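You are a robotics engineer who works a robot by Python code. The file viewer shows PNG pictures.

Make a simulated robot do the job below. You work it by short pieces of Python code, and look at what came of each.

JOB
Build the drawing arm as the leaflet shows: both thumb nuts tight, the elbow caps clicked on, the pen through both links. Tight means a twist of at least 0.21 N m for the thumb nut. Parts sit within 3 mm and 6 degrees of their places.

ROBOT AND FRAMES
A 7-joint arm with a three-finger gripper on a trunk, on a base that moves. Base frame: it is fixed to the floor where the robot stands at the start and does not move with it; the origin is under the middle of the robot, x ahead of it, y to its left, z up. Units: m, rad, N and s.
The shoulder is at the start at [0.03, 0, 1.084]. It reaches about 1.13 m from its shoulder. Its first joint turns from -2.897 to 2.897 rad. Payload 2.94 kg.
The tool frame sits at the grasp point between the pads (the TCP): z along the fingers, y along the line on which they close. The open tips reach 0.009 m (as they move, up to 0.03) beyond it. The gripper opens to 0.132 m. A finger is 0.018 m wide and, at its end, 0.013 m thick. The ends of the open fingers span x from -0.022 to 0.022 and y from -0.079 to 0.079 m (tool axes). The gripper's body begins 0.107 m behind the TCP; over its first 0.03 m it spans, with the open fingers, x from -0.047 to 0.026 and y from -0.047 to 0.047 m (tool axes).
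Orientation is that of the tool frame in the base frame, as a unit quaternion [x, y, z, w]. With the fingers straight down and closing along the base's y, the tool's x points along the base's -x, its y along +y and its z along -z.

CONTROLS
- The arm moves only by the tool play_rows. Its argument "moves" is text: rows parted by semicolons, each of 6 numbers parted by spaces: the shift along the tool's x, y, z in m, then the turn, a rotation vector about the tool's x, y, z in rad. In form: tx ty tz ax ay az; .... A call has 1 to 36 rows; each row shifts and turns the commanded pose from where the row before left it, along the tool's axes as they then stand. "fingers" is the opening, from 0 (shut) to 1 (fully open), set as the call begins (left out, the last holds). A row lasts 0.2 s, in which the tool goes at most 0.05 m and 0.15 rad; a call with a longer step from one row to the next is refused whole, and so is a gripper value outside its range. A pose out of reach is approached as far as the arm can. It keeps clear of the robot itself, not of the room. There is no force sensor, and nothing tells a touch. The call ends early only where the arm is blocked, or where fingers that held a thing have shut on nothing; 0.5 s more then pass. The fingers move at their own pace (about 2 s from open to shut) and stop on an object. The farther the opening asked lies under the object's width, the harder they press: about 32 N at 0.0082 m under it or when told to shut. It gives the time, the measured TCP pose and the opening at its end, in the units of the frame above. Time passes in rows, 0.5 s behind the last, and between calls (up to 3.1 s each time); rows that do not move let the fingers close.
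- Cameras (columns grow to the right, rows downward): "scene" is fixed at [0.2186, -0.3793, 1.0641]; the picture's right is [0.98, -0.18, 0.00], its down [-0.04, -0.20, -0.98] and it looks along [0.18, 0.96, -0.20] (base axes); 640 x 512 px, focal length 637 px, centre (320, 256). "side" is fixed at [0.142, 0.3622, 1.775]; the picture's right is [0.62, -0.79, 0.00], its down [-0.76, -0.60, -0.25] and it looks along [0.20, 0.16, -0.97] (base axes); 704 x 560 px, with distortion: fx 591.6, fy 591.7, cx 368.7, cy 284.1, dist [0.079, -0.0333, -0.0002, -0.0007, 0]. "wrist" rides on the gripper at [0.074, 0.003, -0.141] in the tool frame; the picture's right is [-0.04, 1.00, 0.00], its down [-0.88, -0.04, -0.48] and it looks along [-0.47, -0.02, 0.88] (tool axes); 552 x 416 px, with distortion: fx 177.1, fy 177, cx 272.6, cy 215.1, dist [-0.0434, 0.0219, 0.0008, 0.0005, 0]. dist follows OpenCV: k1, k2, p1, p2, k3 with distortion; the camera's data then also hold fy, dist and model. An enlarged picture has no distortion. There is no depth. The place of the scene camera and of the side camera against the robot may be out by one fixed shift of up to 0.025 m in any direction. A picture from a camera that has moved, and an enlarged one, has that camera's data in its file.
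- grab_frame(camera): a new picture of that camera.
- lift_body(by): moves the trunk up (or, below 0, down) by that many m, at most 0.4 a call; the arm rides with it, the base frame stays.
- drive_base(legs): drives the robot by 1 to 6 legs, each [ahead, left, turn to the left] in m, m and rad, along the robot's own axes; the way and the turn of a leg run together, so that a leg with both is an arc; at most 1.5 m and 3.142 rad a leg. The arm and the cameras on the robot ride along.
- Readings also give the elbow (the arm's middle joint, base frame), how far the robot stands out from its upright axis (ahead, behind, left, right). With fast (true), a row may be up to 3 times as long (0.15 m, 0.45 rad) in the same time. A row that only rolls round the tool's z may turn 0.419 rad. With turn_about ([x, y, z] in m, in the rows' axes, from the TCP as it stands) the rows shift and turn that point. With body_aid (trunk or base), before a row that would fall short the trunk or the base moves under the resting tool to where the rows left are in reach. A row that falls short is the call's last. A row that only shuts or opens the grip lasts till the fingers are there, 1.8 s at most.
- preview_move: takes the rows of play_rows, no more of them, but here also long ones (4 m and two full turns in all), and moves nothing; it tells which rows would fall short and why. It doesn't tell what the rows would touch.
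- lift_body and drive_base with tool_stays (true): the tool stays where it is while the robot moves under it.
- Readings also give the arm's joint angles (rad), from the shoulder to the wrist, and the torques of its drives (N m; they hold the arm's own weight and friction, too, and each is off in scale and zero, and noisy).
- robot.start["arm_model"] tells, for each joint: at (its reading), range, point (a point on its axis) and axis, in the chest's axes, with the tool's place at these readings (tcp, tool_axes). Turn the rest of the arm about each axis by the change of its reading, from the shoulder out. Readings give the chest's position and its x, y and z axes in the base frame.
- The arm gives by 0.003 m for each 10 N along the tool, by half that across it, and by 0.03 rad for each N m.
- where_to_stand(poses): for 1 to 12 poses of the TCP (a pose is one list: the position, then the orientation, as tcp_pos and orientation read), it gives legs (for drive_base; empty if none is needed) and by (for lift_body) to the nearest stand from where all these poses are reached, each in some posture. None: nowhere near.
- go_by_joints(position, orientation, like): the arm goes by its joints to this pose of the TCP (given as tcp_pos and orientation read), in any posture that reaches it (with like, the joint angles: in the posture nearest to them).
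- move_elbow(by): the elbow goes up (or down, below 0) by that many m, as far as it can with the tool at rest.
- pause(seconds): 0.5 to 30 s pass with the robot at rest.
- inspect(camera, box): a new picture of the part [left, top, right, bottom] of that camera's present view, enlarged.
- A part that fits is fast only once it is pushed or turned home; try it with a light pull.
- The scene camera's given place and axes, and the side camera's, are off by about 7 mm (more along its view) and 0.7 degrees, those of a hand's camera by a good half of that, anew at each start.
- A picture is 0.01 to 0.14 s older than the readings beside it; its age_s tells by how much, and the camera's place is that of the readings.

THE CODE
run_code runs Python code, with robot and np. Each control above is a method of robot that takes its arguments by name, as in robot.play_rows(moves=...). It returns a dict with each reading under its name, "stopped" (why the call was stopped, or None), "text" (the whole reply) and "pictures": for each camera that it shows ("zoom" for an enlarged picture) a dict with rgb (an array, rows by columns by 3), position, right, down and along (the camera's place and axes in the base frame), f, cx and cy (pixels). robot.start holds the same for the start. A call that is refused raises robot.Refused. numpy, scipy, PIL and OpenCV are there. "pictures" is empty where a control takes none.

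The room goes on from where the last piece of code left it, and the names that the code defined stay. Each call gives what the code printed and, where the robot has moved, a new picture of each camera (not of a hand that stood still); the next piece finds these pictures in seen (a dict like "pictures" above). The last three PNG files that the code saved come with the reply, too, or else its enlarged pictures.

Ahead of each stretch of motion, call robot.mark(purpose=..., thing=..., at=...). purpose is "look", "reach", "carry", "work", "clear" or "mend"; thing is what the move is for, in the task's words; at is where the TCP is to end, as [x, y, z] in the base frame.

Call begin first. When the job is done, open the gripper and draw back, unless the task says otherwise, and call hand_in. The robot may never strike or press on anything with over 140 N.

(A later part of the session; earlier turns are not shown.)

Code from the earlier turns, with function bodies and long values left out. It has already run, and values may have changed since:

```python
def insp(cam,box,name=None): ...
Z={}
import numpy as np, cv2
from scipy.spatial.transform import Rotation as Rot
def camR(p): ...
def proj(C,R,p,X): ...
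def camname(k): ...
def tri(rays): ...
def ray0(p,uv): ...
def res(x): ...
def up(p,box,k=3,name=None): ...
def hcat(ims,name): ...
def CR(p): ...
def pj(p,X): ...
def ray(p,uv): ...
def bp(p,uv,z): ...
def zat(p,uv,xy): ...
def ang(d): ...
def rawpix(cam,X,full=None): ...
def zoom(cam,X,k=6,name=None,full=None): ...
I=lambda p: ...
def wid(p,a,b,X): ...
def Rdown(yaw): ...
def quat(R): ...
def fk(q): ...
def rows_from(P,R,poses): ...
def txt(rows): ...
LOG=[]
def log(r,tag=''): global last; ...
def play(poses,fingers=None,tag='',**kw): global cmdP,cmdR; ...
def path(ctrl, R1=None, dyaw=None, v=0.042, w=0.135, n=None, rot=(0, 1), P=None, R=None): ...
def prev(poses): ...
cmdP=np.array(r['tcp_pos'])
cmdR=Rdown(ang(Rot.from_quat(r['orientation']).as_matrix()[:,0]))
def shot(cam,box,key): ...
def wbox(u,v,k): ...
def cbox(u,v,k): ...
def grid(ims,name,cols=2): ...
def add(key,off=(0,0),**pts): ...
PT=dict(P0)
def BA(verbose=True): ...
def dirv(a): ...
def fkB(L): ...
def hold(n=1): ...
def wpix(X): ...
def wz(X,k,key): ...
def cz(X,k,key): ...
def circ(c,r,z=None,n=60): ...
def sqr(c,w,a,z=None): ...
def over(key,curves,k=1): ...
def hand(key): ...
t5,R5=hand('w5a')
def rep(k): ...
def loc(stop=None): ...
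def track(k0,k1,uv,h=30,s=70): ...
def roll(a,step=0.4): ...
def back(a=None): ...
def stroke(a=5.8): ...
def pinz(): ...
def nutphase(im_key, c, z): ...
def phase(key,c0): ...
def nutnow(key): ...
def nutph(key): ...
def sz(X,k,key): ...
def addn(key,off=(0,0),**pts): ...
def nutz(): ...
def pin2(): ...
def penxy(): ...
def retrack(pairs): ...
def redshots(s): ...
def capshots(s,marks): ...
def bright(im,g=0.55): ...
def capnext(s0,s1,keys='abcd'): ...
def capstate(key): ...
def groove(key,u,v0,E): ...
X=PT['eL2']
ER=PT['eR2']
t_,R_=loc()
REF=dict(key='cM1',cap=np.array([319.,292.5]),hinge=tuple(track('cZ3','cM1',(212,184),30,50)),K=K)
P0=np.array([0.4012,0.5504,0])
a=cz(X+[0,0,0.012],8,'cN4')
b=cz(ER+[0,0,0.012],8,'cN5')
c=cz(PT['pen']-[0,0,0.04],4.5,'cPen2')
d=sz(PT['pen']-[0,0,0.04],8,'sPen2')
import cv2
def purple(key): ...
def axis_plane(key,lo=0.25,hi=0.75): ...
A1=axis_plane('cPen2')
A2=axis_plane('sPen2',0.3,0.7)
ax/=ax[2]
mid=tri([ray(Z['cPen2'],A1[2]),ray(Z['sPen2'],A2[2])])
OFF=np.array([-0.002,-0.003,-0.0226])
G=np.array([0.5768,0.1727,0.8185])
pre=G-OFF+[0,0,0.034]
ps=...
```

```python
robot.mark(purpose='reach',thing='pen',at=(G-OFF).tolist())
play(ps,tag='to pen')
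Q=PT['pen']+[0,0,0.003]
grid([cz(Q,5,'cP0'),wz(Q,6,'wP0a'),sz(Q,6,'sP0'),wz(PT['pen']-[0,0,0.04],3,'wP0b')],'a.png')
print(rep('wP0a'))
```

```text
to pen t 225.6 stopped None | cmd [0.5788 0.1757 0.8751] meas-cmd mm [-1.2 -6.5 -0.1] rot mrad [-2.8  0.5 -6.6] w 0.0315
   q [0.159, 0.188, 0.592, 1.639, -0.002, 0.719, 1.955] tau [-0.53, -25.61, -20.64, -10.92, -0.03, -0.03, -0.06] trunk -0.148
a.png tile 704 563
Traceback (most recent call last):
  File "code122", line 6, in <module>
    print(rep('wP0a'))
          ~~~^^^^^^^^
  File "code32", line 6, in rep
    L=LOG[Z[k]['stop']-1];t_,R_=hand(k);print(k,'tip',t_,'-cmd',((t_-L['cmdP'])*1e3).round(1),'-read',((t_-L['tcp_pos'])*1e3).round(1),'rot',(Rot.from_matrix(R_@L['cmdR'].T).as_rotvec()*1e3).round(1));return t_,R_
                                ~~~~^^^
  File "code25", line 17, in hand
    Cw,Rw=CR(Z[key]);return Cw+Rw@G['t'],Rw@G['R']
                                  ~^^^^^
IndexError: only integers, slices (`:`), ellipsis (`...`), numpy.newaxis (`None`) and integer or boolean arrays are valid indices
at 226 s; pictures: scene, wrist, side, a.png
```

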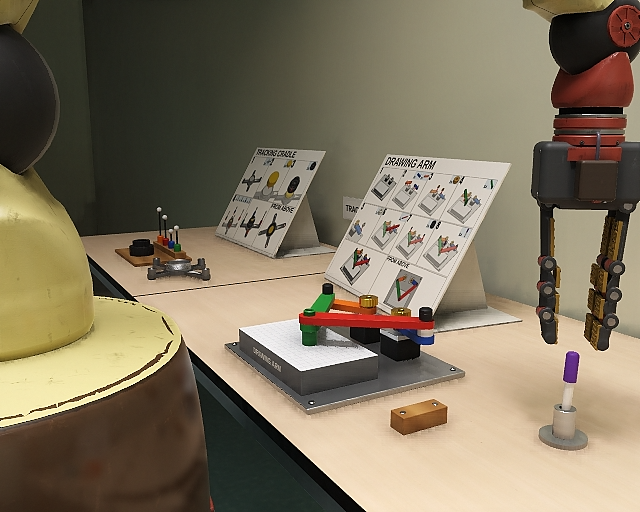

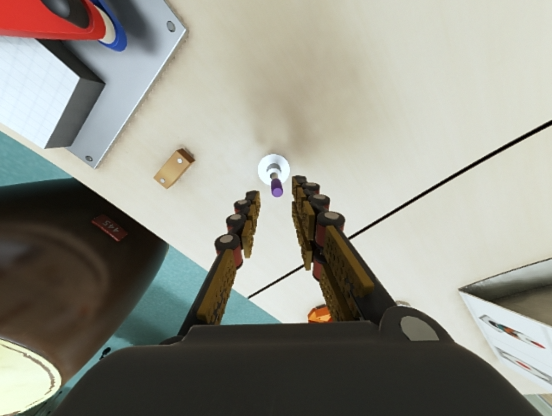

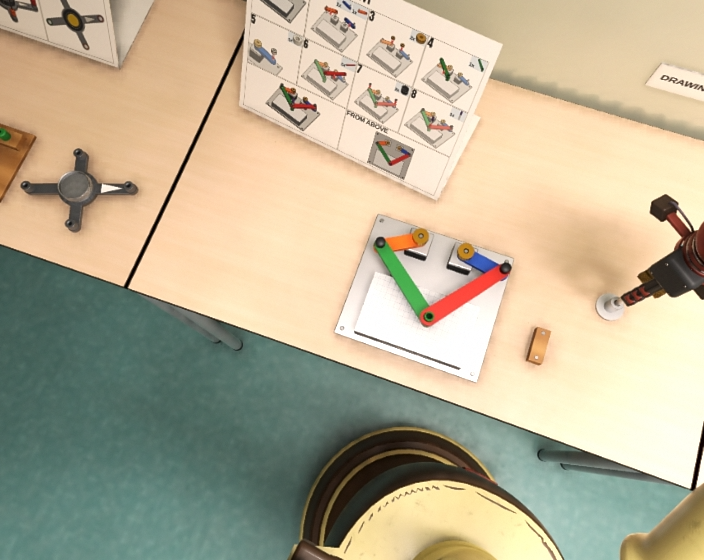

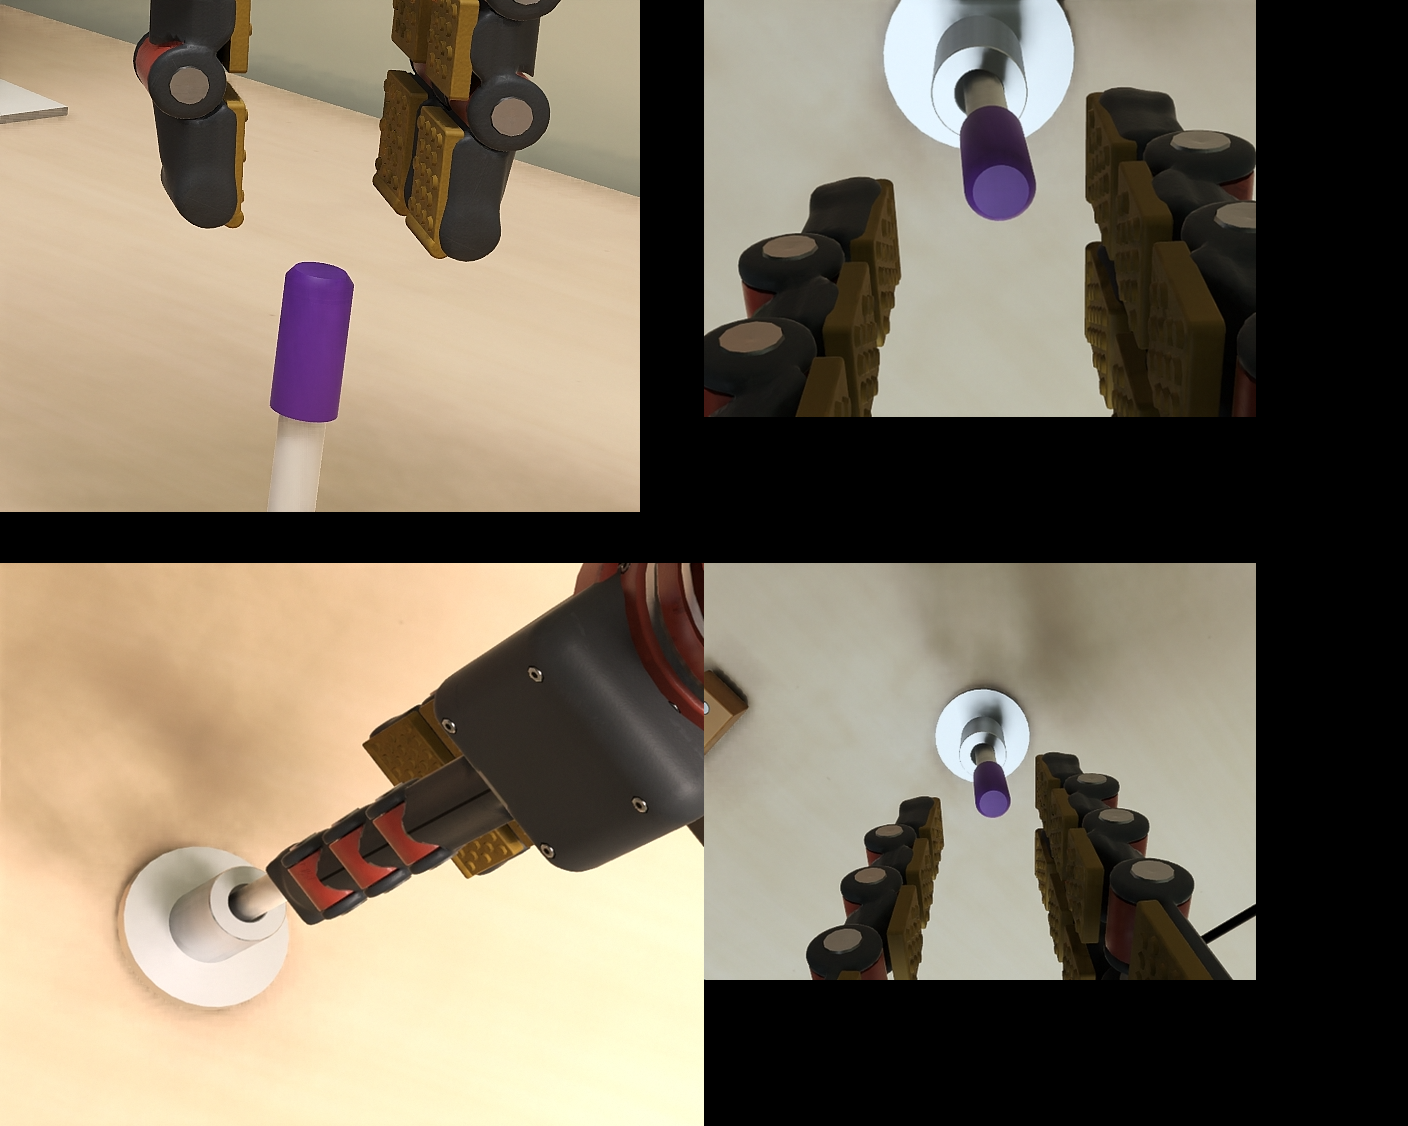

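```python
GP=G.copy()
import linecache,re
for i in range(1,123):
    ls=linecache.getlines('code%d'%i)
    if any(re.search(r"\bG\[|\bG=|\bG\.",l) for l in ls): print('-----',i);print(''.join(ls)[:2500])
print(REF.keys())
```

```text
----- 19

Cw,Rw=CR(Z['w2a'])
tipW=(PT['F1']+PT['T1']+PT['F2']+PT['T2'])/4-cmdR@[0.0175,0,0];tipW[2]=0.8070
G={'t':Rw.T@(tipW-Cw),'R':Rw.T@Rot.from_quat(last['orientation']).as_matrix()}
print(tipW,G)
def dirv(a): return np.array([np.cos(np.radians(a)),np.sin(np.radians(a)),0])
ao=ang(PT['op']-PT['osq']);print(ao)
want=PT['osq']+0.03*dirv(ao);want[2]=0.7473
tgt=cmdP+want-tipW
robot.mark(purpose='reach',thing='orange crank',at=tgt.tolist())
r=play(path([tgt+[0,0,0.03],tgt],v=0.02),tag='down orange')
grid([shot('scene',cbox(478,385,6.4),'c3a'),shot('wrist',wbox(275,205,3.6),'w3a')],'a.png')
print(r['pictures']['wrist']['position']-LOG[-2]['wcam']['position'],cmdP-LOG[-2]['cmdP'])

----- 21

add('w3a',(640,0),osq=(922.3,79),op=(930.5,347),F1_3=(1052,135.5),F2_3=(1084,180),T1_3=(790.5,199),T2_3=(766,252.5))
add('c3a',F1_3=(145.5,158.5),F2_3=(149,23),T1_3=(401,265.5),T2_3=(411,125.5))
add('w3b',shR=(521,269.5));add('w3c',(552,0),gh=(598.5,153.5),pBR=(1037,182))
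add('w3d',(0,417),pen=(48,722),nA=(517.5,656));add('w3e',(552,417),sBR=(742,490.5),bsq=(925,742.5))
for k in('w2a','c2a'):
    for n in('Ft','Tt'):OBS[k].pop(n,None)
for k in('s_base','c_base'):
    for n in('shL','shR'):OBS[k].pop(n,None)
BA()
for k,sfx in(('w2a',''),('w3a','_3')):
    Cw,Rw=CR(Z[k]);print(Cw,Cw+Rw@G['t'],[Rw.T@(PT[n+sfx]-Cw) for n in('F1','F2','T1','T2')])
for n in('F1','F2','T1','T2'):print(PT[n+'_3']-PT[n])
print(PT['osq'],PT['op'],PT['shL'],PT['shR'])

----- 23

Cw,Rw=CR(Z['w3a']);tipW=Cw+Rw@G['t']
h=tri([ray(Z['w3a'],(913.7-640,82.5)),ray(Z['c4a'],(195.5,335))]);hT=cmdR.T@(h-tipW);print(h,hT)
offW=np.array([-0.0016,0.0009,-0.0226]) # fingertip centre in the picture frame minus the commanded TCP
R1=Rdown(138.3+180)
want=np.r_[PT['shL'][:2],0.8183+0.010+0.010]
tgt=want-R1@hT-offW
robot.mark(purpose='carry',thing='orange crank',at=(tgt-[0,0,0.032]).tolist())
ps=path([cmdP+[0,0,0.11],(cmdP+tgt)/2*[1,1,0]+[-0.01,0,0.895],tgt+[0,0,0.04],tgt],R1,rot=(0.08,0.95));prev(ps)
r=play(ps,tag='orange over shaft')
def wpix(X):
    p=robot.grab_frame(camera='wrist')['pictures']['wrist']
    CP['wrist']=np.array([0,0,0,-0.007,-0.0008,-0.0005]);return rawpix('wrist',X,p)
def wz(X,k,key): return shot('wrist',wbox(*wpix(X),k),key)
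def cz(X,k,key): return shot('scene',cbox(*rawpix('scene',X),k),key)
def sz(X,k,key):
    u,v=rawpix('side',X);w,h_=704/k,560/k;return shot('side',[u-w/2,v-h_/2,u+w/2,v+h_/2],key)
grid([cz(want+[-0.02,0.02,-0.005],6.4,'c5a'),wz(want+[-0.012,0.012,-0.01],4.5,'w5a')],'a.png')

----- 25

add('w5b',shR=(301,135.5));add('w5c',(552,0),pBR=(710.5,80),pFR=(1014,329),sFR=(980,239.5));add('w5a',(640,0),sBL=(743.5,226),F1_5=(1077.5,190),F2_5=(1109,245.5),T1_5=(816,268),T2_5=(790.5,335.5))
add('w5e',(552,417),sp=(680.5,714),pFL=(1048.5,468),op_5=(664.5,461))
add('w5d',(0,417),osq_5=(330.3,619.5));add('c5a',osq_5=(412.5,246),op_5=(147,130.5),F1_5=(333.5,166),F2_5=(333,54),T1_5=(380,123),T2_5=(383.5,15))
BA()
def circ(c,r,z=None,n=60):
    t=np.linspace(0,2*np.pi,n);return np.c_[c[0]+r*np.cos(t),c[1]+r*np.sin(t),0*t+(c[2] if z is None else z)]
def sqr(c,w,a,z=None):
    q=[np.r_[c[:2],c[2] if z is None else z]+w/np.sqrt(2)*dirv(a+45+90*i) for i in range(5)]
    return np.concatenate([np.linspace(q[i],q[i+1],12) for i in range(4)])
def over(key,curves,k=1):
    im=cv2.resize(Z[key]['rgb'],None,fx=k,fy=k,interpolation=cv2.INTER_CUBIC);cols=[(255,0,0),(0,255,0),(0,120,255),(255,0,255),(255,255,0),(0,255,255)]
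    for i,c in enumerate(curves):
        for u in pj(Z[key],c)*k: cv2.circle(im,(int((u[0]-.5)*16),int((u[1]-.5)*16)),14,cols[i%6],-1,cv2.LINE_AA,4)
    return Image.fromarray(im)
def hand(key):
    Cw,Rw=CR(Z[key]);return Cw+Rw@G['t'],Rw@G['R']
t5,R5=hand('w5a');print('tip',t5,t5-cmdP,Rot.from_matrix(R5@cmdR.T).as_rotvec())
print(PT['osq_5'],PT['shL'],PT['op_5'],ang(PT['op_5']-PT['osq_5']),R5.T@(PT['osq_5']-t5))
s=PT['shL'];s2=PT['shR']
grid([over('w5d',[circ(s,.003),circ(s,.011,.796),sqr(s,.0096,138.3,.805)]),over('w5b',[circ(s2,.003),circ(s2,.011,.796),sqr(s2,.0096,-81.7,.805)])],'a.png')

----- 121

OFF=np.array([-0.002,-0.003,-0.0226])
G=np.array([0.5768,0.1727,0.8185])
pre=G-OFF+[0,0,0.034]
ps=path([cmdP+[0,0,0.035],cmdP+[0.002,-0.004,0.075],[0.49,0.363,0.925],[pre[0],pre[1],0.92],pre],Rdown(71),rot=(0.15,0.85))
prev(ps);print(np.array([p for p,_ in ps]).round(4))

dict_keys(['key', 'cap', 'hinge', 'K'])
at 226 s; pictures: none, as the robot has not moved
```

```python
Cw,Rw=CR(Z['wM3a']);print(t_)
G={'t':Rw.T@(t_-Cw),'R':Rw.T@R_}
Cw5,Rw5=CR(Z['w5a']);print(G['t'],Rw5.T@(t5-Cw5))
print(rep('wM0a')[0])
grid([wz(PT['sFR'],5,'wP0c'),wz(PT['sBR'],5,'wP0d'),wz(PT['pFR'],5,'wP0e'),wz(PT['pBR'],5,'wP0f')],'a.png')
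```

```text
[0.4027 0.5475 0.8221]
[ 0.0006 -0.018   0.1883] [ 0.0041 -0.0154  0.1803]
wM0a tip [0.3994 0.5452 0.8142] -cmd [ -3.1  -5.6 -30.8] -read [ -6.2  -2.4 -32.4] rot [-6.   4.2 -6.9]
[0.3994 0.5452 0.8142]
a.png tile 552 417
at 226 s; pictures: a.png
```

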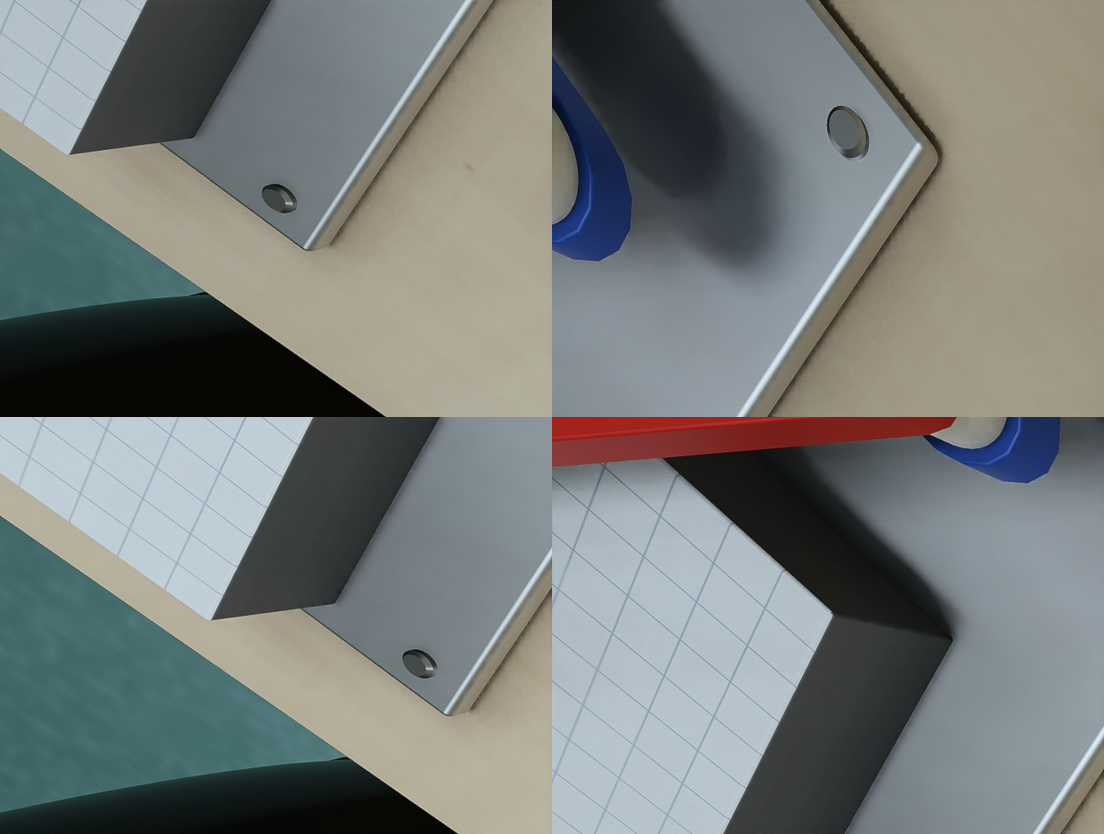

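```python
Cw,Rw=CR(Z['wM0a'])
G={'t':Rw.T@(t_-Cw),'R':Rw.T@R_}
print(G['t'],Rw5.T@(t5-Cw5),Rot.from_matrix(G['R']@(Rw5.T@R5).T).as_rotvec())
addn('wP0c',(0,0),sFR=(274.5,197.5),pFR=(70.5,153.5))
addn('wP0d',(552,0),sBR=(845,129.5))
addn('wP0f',(552,417),pBR=(833.5,614.5))
addn('wP0a',(704,0),pt_=(1000,190),ho_=(979.5,93))
addn('cP0',(0,0),pt_=(320,271))
addn('sP0',(0,563),ho_=(248.5,902))
t_,R_=loc()
print(PT['pen'],R_.T@(PT['pen']-t_))
```

```text
[ 0.0033 -0.0168  0.1799] [ 0.0041 -0.0154  0.1803] [-0.0001 -0.0004  0.    ]
  res wP0c sFR [2.4 1.7]
  res wP0c pFR [-1.4  0.2]
  res wP0d sBR [-0.3  1.5]
  res wP0f pBR [-0.  -2.8]
wP0c tip [0.5763 0.1706 0.8519] -cmd [ -2.5  -5.1 -23.2] -read [ -1.3   1.4 -23.1] rot [-2.5 -0.9 -8.3]
   ho_118 [0.5757 0.1734 0.781 ] in hand [ 0.0026 -0.0016  0.0709]
   pt_118 [0.5787 0.172  0.8403] in hand [0.0022 0.0018 0.0116]
[0.5786 0.1722 0.8405] [0.0023 0.0016 0.0114]
at 226 s; pictures: none, as the robot has not moved
```

```python
tgt=cmdP+[0.0009,0.0023,-0.0334]
robot.mark(purpose='reach',thing='pen',at=tgt.tolist())
play(path([tgt+[0,0,0.02],tgt],v=0.018),tag='down pen')
Q=PT['pen']-[0,0,0.02]
grid([cz(Q,5,'cP1'),wz(Q,6,'wP1a'),sz(Q,6,'sP1'),wz(PT['sFR'],5,'wP1c'),wz(PT['sBR'],5,'wP1d'),wz(PT['pBR'],5,'wP1f')][:3],'a.png')
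retrack([('wP0'+c,'wP1'+c) for c in 'cdf'])
t_,R_=loc();print(R_.T@(PT['pt_118']-t_),R_.T@(PT['ho_118']-t_),pj(Z['wP1a'],PT['pt_118']),pj(Z['wP1a'],PT['ho_118']))
```

```text
down pen t 226.4 stopped None | cmd [0.5797 0.178  0.8417] meas-cmd mm [-2.4 -5.3  1.7] rot mrad [-2.3  3.3 -6.6] w 0.0315
   q [0.152, 0.229, 0.62, 1.628, -0.003, 0.663, 1.962] tau [-0.01, -26.2, -20.52, -10.29, 0.12, -0.01, -0.16] trunk -0.148
a.png tile 704 563
Traceback (most recent call last):
  File "code127", line 7, in <module>
    retrack([('wP0'+c,'wP1'+c) for c in 'cdf'])
    ~~~~~~~^^^^^^^^^^^^^^^^^^^^^^^^^^^^^^^^^^^^
  File "code84", line 13, in retrack
    else: OBS[k1][nme]=tuple(track(k0,k1,uv,min(h,20),50))
                             ~~~~~^^^^^^^^^^^^^^^^^^^^^^^
  File "code43", line 7, in track
    return np.array([l+i+h+sub(*m[j,i-1:i+2])+uv[0]-u,t+j+h+sub(*m[j-1:j+2,i])+uv[1]-v])
                           ~~~^^^^^^^^^^^^^^^
TypeError: track.<locals>.<lambda>() missing 3 required positional arguments: 'p', 'q', and 'r'
at 226 s; pictures: scene, wrist, side, a.png
```

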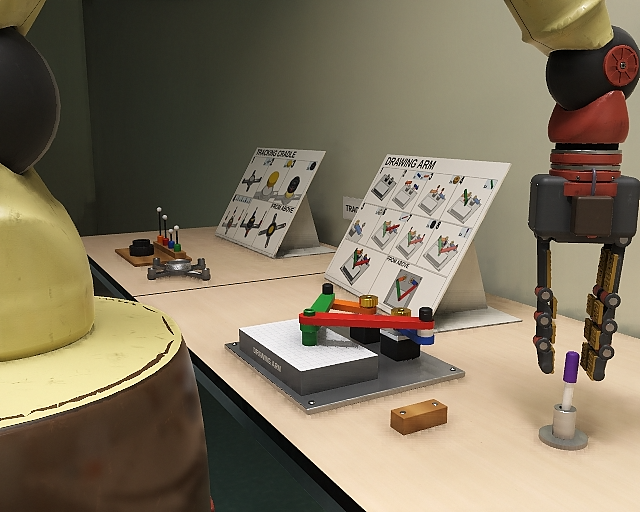

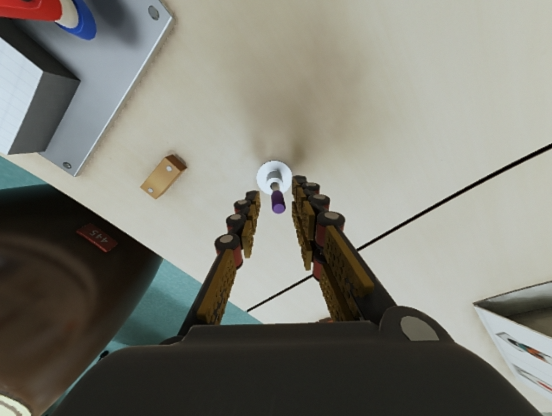

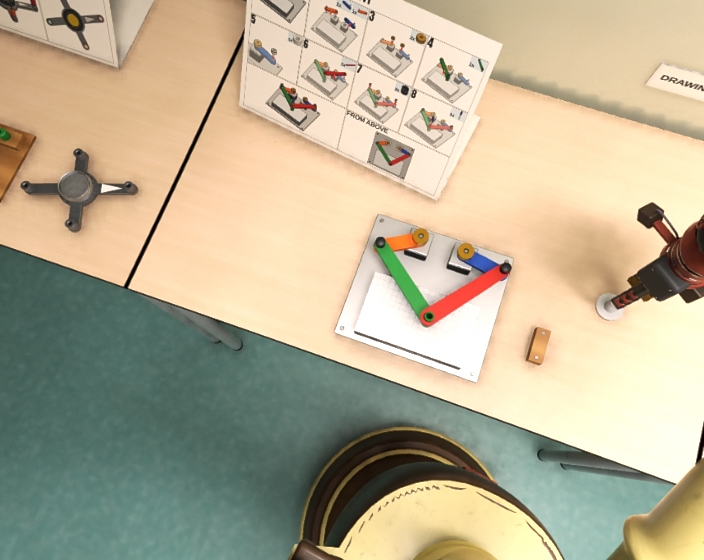

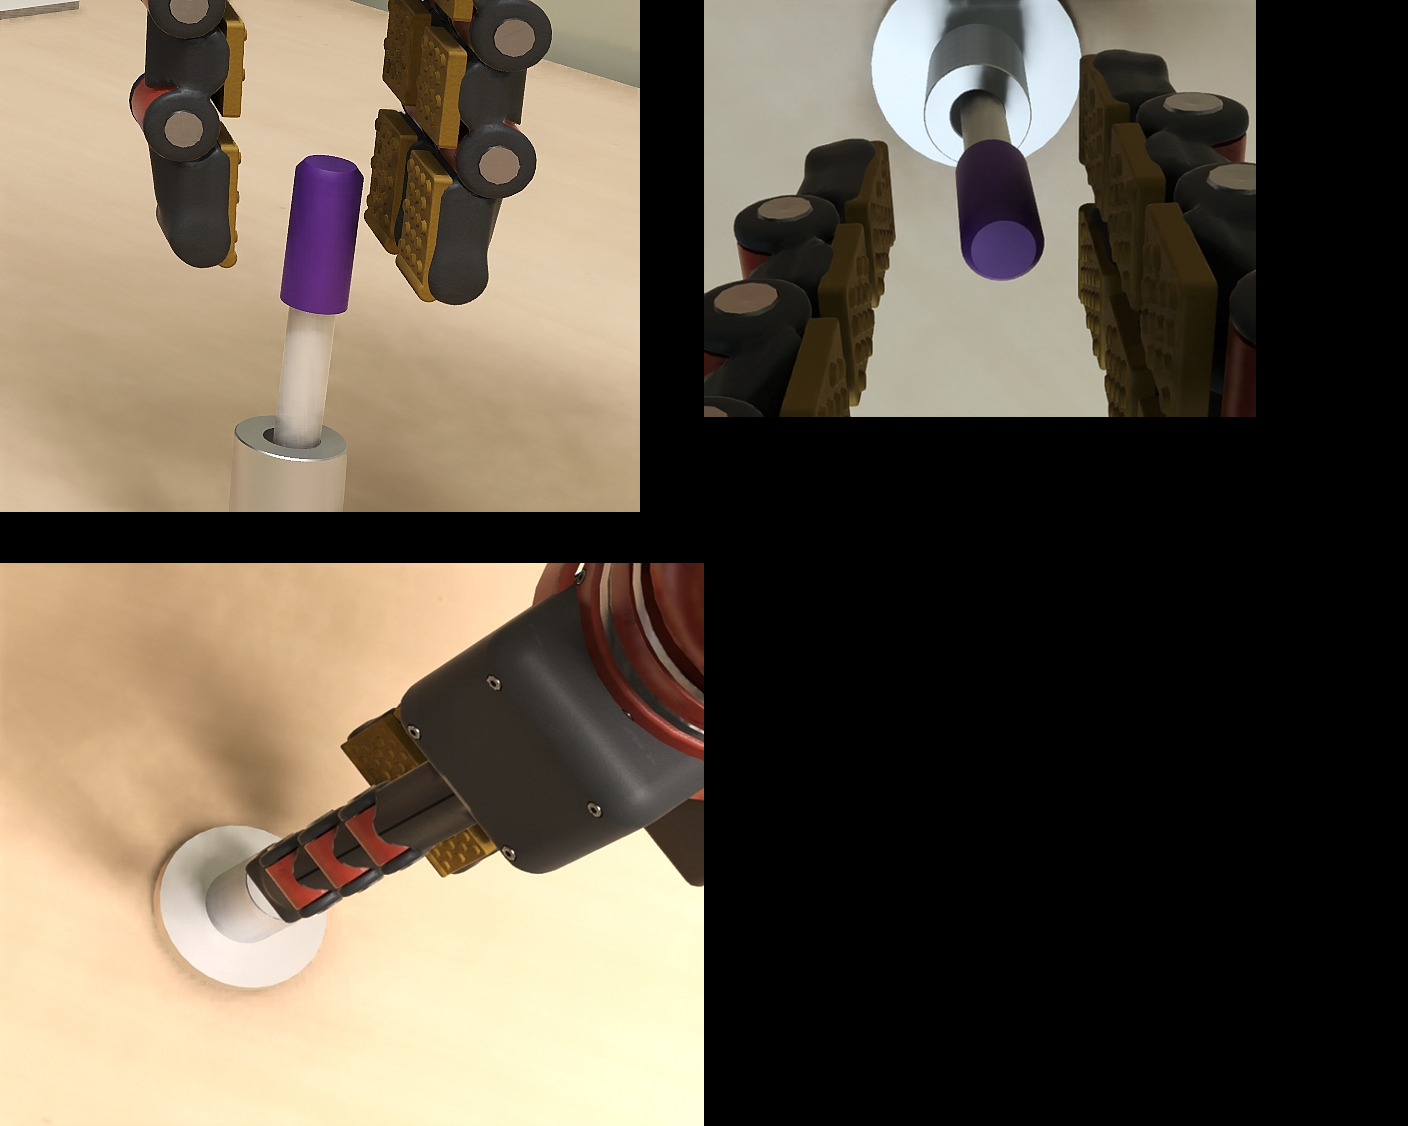

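```python
play(hold(1),fingers=0,tag='grip pen')
grid([cz(Q,5,'cP2'),wz(Q,6,'wP2a')],'a.png')
```

```text
grip pen t 227.5 stopped None | cmd [0.5797 0.178  0.8417] meas-cmd mm [-2.1 -5.2  1.7] rot mrad [-2.3  3.3 -6.6] w 0.0123
   q [0.152, 0.23, 0.62, 1.627, -0.003, 0.665, 1.962] tau [-0.29, -26.28, -20.81, -10.36, -0.03, -0.01, -0.09] trunk -0.148
a.png tile 640 512
at 228 s; pictures: scene, wrist, side, a.png
```

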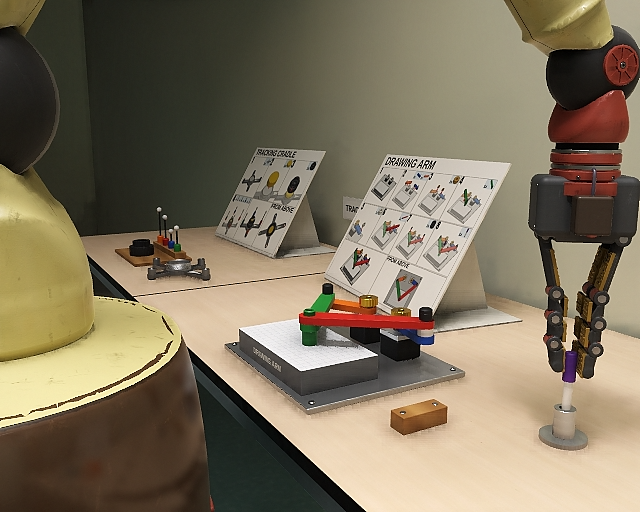

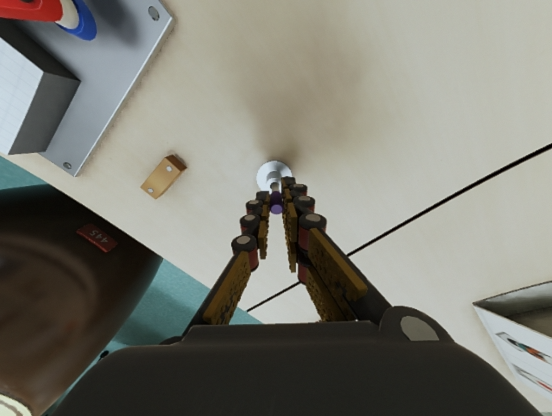

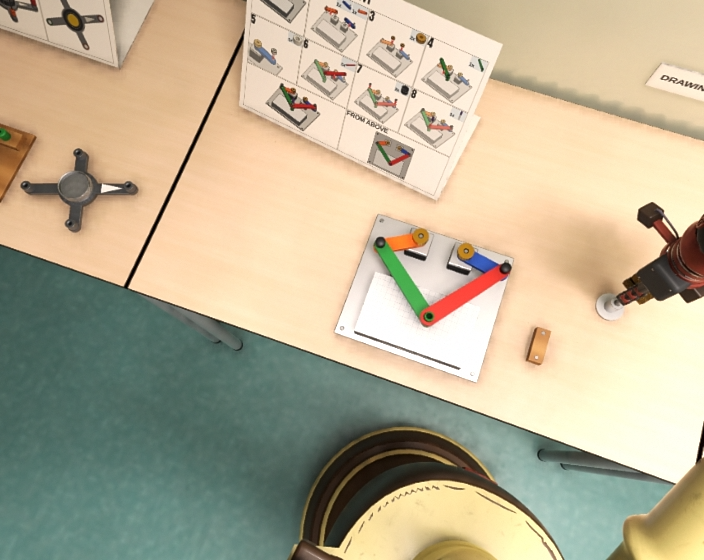

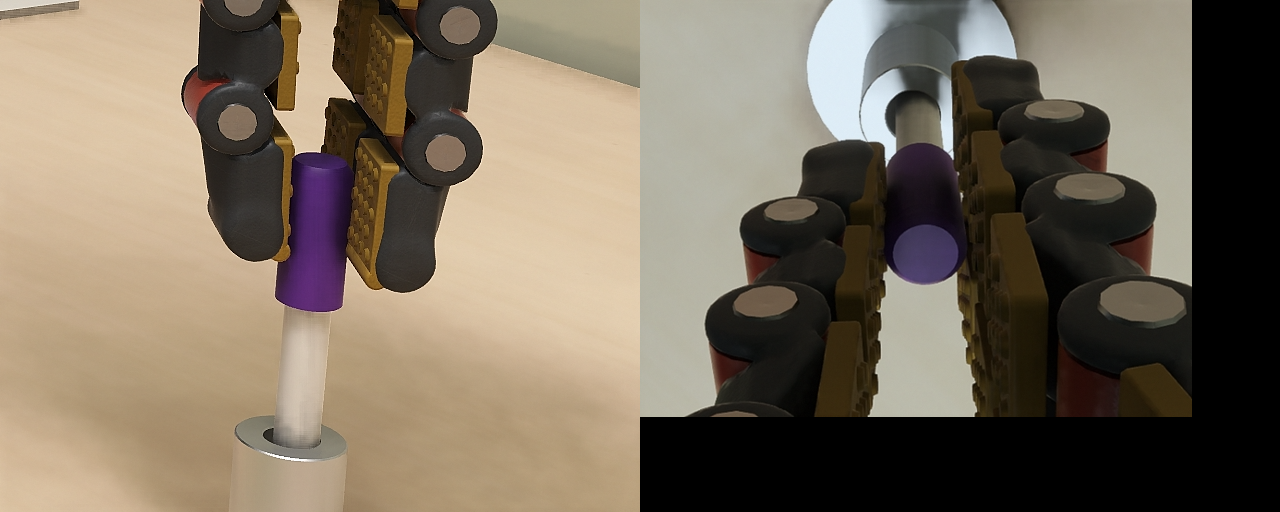

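```python
B=PT['boss']
cz(B-[0,0,0.012],8,'cB0');sz(B,12,'sB0')
a=over('cB0',[circ(B,0.0049,n=16)]);b=over('sB0',[circ(B,0.0049,n=16)])
c=shot('side',[395,90,475,154],'sLf8');d=shot('scene',[335,240,385,290],'cLf9')
grid([a,b,c,d],'a.png');print(pj(Z['cB0'],B),pj(Z['sB0'],B))
```

```text
a.png tile 704 563
[[316.7012 182.7293]] [[350.0428 281.267 ]]
at 228 s; pictures: a.png
```

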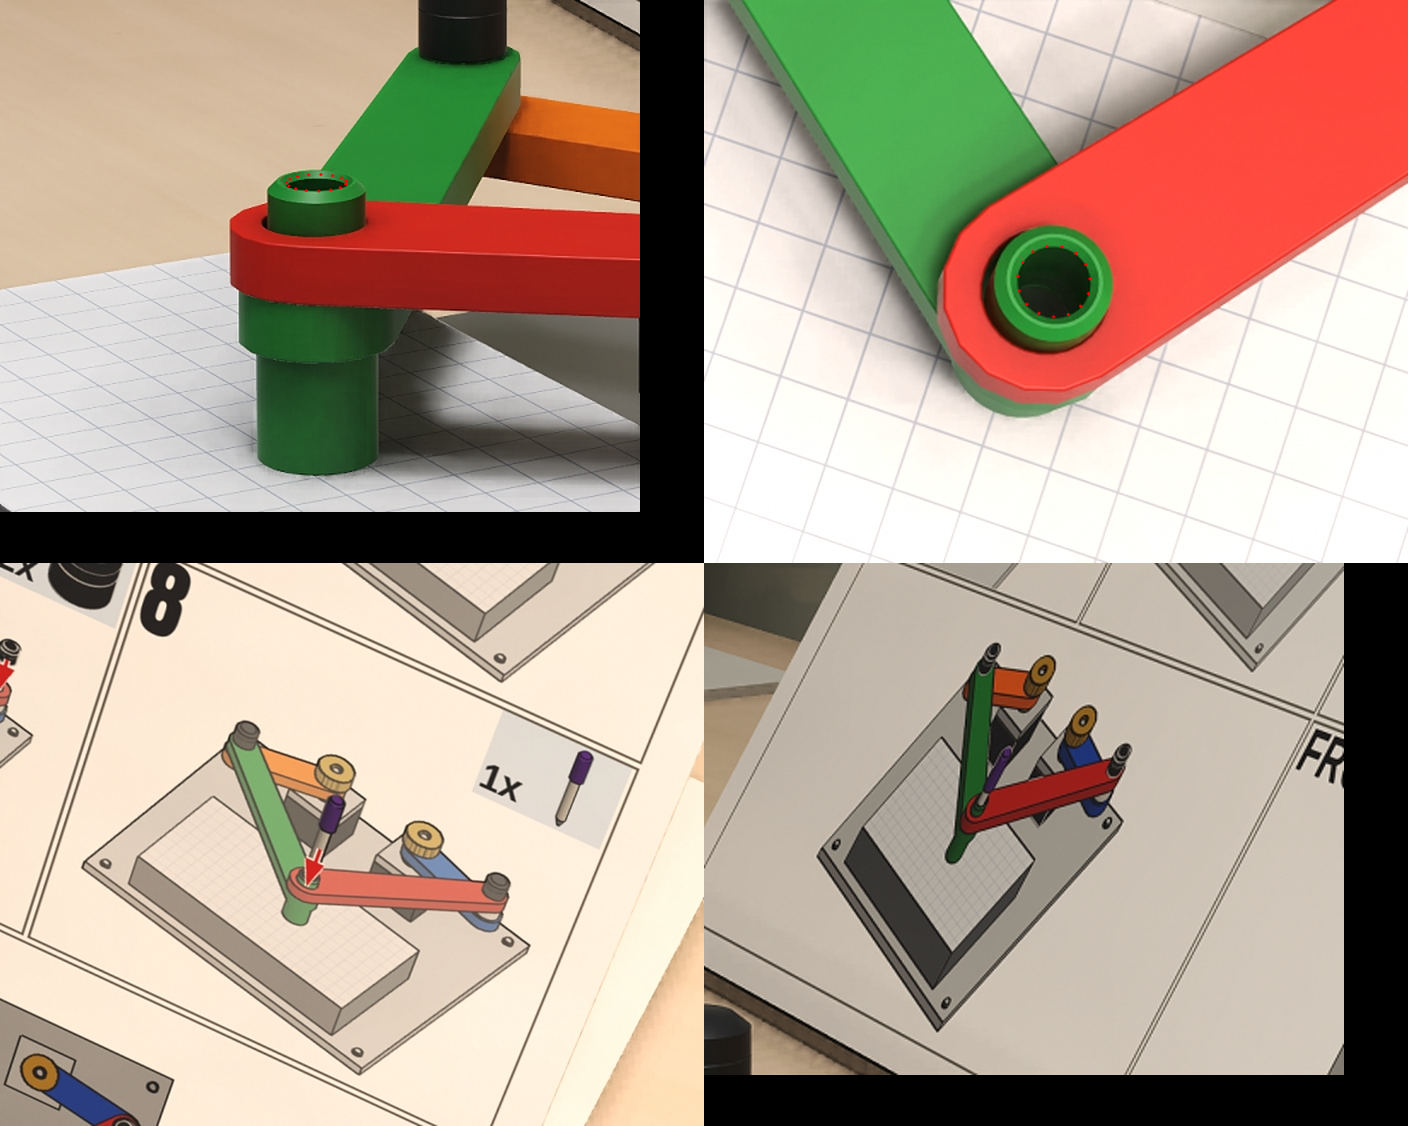

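```python
tgt=np.array([B[0]+0.0003,B[1]+0.0028,0.934])
s=cmdP+[-0.0005,0.0002,0]
ps=path([s+[0,0,0.03],s+[0,0,0.075],s+[-0.005,0.005,0.125],[0.465,0.294,0.968],tgt+[0.002,-0.002,0.034],tgt],Rdown(80),rot=(0.2,0.88),v=0.036)
prev(ps);print(np.array([p for p,_ in ps]).round(4))
r=robot.preview_move(moves=txt(rows_from(cmdP,cmdR,ps)))
if 'every row is in reach' in r['text']:
    robot.mark(purpose='carry',thing='pen',at=(tgt-[0,0,0.056]).tolist())
    play(ps,tag='pen over hole')
    grid([cz(B+[0,0,0.01],8,'cP3'),wz(B+[0,0,0.01],9,'wP3a'),cz(B+[0,0,0.05],4.5,'cP3w'),sz(B+[0,0,0.03],8,'sP3')],'a.png')
```

```text
15 every row is in reach
[[0.5796 0.1781 0.8506]
 [0.5793 0.1782 0.8774]
 [0.5788 0.1786 0.9132]
 [0.575  0.1825 0.9483]
 [0.5529 0.2048 0.9635]
 [0.528  0.2301 0.9671]
 [0.5029 0.2555 0.9675]
 [0.4777 0.2809 0.9678]
 [0.4525 0.3063 0.9679]
 [0.4272 0.3316 0.968 ]
 [0.4019 0.3568 0.9679]
 [0.3768 0.3819 0.9644]
 [0.3572 0.4014 0.9538]
 [0.3497 0.4089 0.9398]
 [0.3489 0.4097 0.934 ]]
pen over hole t 230.8 stopped None | cmd [0.3489 0.4097 0.934 ] meas-cmd mm [-0.2 -1.7  2.2] rot mrad [-4.1  1.8 -9.6] w 0.0123
   q [-0.503, -0.171, 0.607, 1.976, -0.002, 0.733, 2.461] tau [-0.36, -16.16, -17.88, -10.87, 0.13, 0.07, -0.15] trunk -0.148
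a.png tile 704 563
at 231 s; pictures: scene, wrist, side, a.png
```

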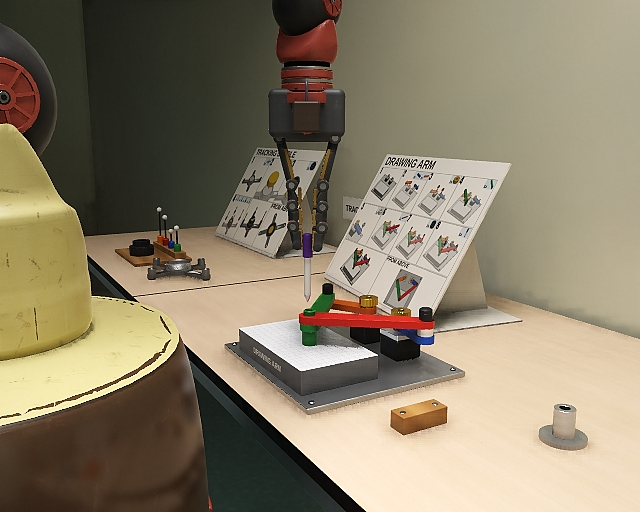

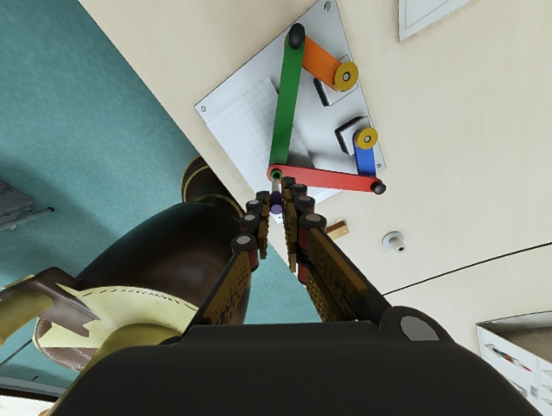

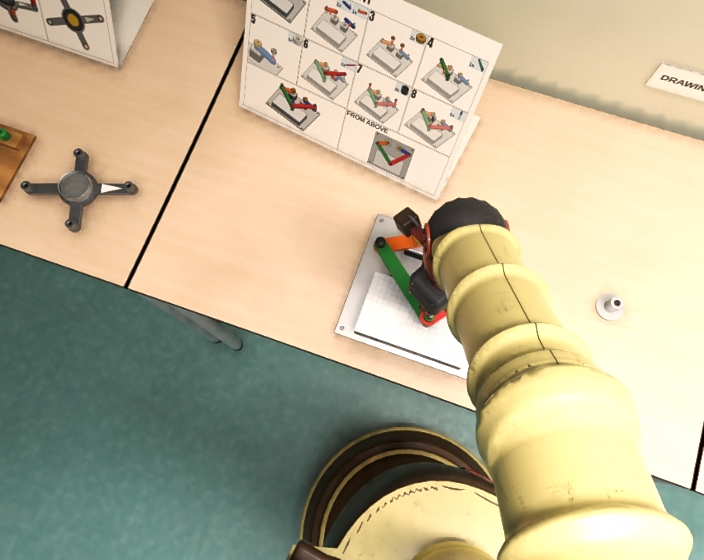

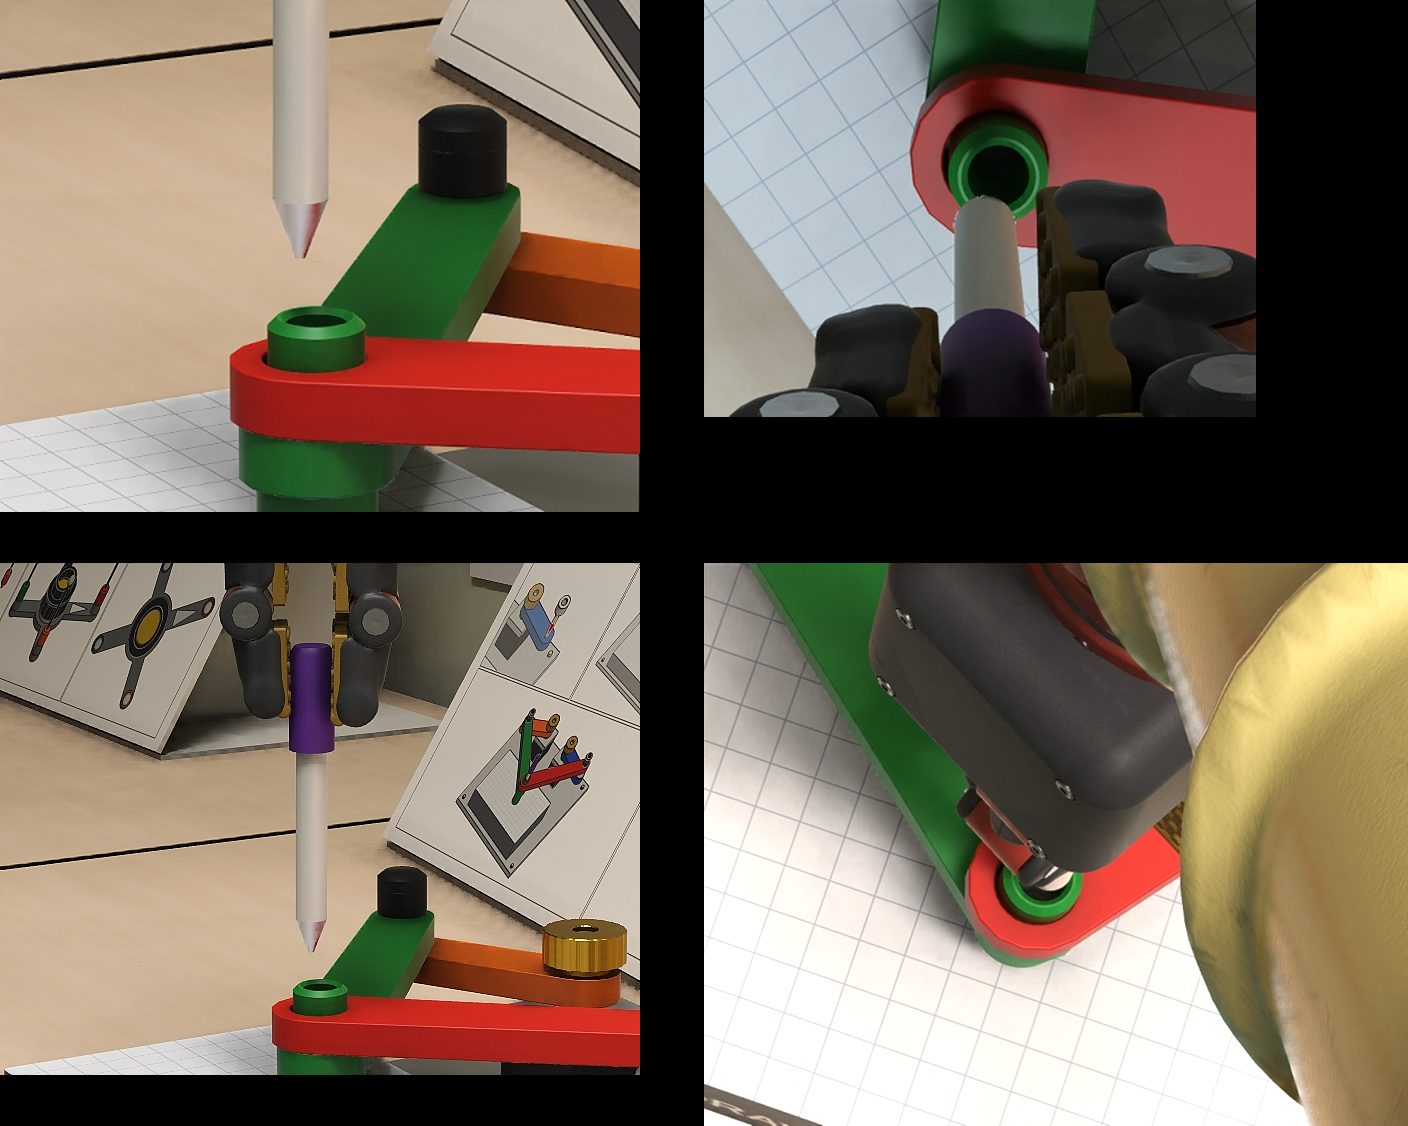

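```python
grid([bright(wz(B+[0,0,0.065],9,'wP3t'),0.7),wz(PT['sFL'],6,'wP3b'),wz(PT['sBR'],6,'wP3c'),wz(PT['sBL'],6,'wP3d')],'a.png')
```

```text
a.png tile 552 417
at 231 s; pictures: a.png
```

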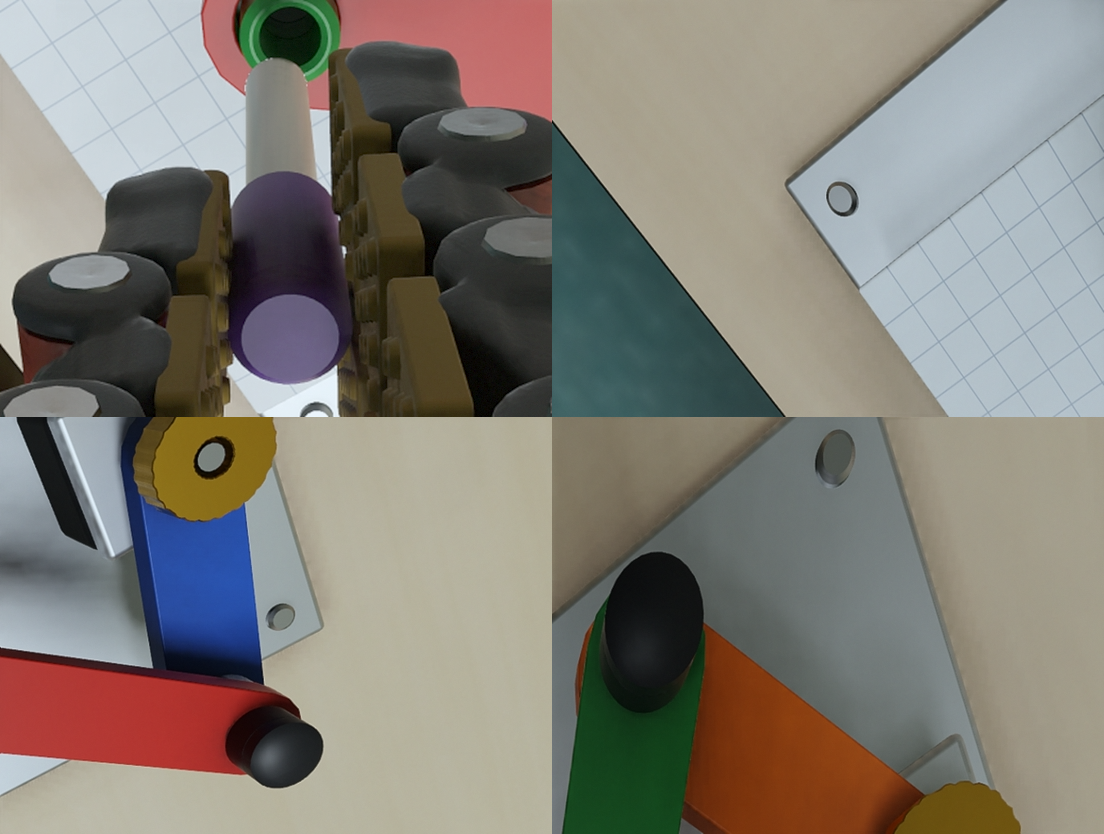

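```python
addn('wP3t',(0,0),top_=(290.5,338))
addn('wP3b',(552,0),sFL=(840.5,199))
addn('wP3c',(0,417),sBR=(282.5,615.5),shR=(212,457))
addn('wP3d',(552,417),sBL=(837,453))
addn('wP3a',(704,0),boss=(998.5,174.5),cone_=(983.5,221.5))
addn('cP3',(0,0),cone_=(300.5,198.5))
addn('cP3w',(0,563),top_=(311.5,645.5))
t_,R_=loc();n=len(LOG)
Cn,Tp=PT['cone_%d'%n],PT['top_%d'%n];ax=(Tp-Cn)/(Tp-Cn)[2]
tipz=zat(Z['cP3'],(301,257.5),Cn)[2]
print('err',B-Cn,'axis',ax,'tip z',tipz,'len',Tp[2]-tipz)
grid([over('wP3a',[circ(Cn,0.00435,n=24),circ(B,0.0049,n=20)],2),over('cP3',[circ(Cn,0.00435,n=14),circ(B,0.0049,n=14)],2).crop((300,200,1000,800))],'a.png')
```

```text
res wP3c sBR [-0.   1.7]
  res wP3c shR [-1.1 -1.6]
wP3t tip [0.3463 0.4069 0.9115] -cmd [ -2.5  -2.8 -22.5] -read [ -2.4  -1.1 -24.7] rot [ -3.3   0.8 -11.5]
   cone_121 [0.3458 0.4065 0.8528] in hand [-0.0003 -0.0004  0.0588]
   top_121 [0.3464 0.4055 0.9331] in hand [-0.0015  0.0003 -0.0215]
err [ 0.0027  0.0004 -0.0205] axis [ 0.0072 -0.0123  1.    ] tip z 0.8428591965773098 len 0.09022582113700983
a.png tile 1104 834
at 231 s; pictures: none, as the robot has not moved
```

```python
R1=Rot.from_rotvec([-0.010,-0.006,0]).as_matrix()@cmdR
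tgt=cmdP+[0.0025,0.0012,-0.015]
play([(cmdP+[0.002,0.001,-0.004],R1),(tgt+[0,0,0.004],R1),(tgt,R1)],tag='tip in hole')
a=cz(B+[0,0,0.01],8,'cP4');b=wz(B+[0,0,0.01],9,'wP4a');c=cz(B+[0,0,0.05],4.5,'cP4w');d=wz(B+[0,0,0.05],9,'wP4t')
grid([a,b,c,d],'a.png')
```

```text
tip in hole t 232.0 stopped None | cmd [0.3514 0.4109 0.919 ] meas-cmd mm [ 0.6 -2.9  0. ] rot mrad [-4.6  1.5 -9.6] w 0.0123
   q [-0.506, -0.145, 0.627, 1.967, -0.021, 0.698, 2.48] tau [-0.46, -16.34, -17.88, -10.51, -0.05, 0.05, -0.11] trunk -0.148
a.png tile 640 512
at 232 s; pictures: scene, wrist, side, a.png
```

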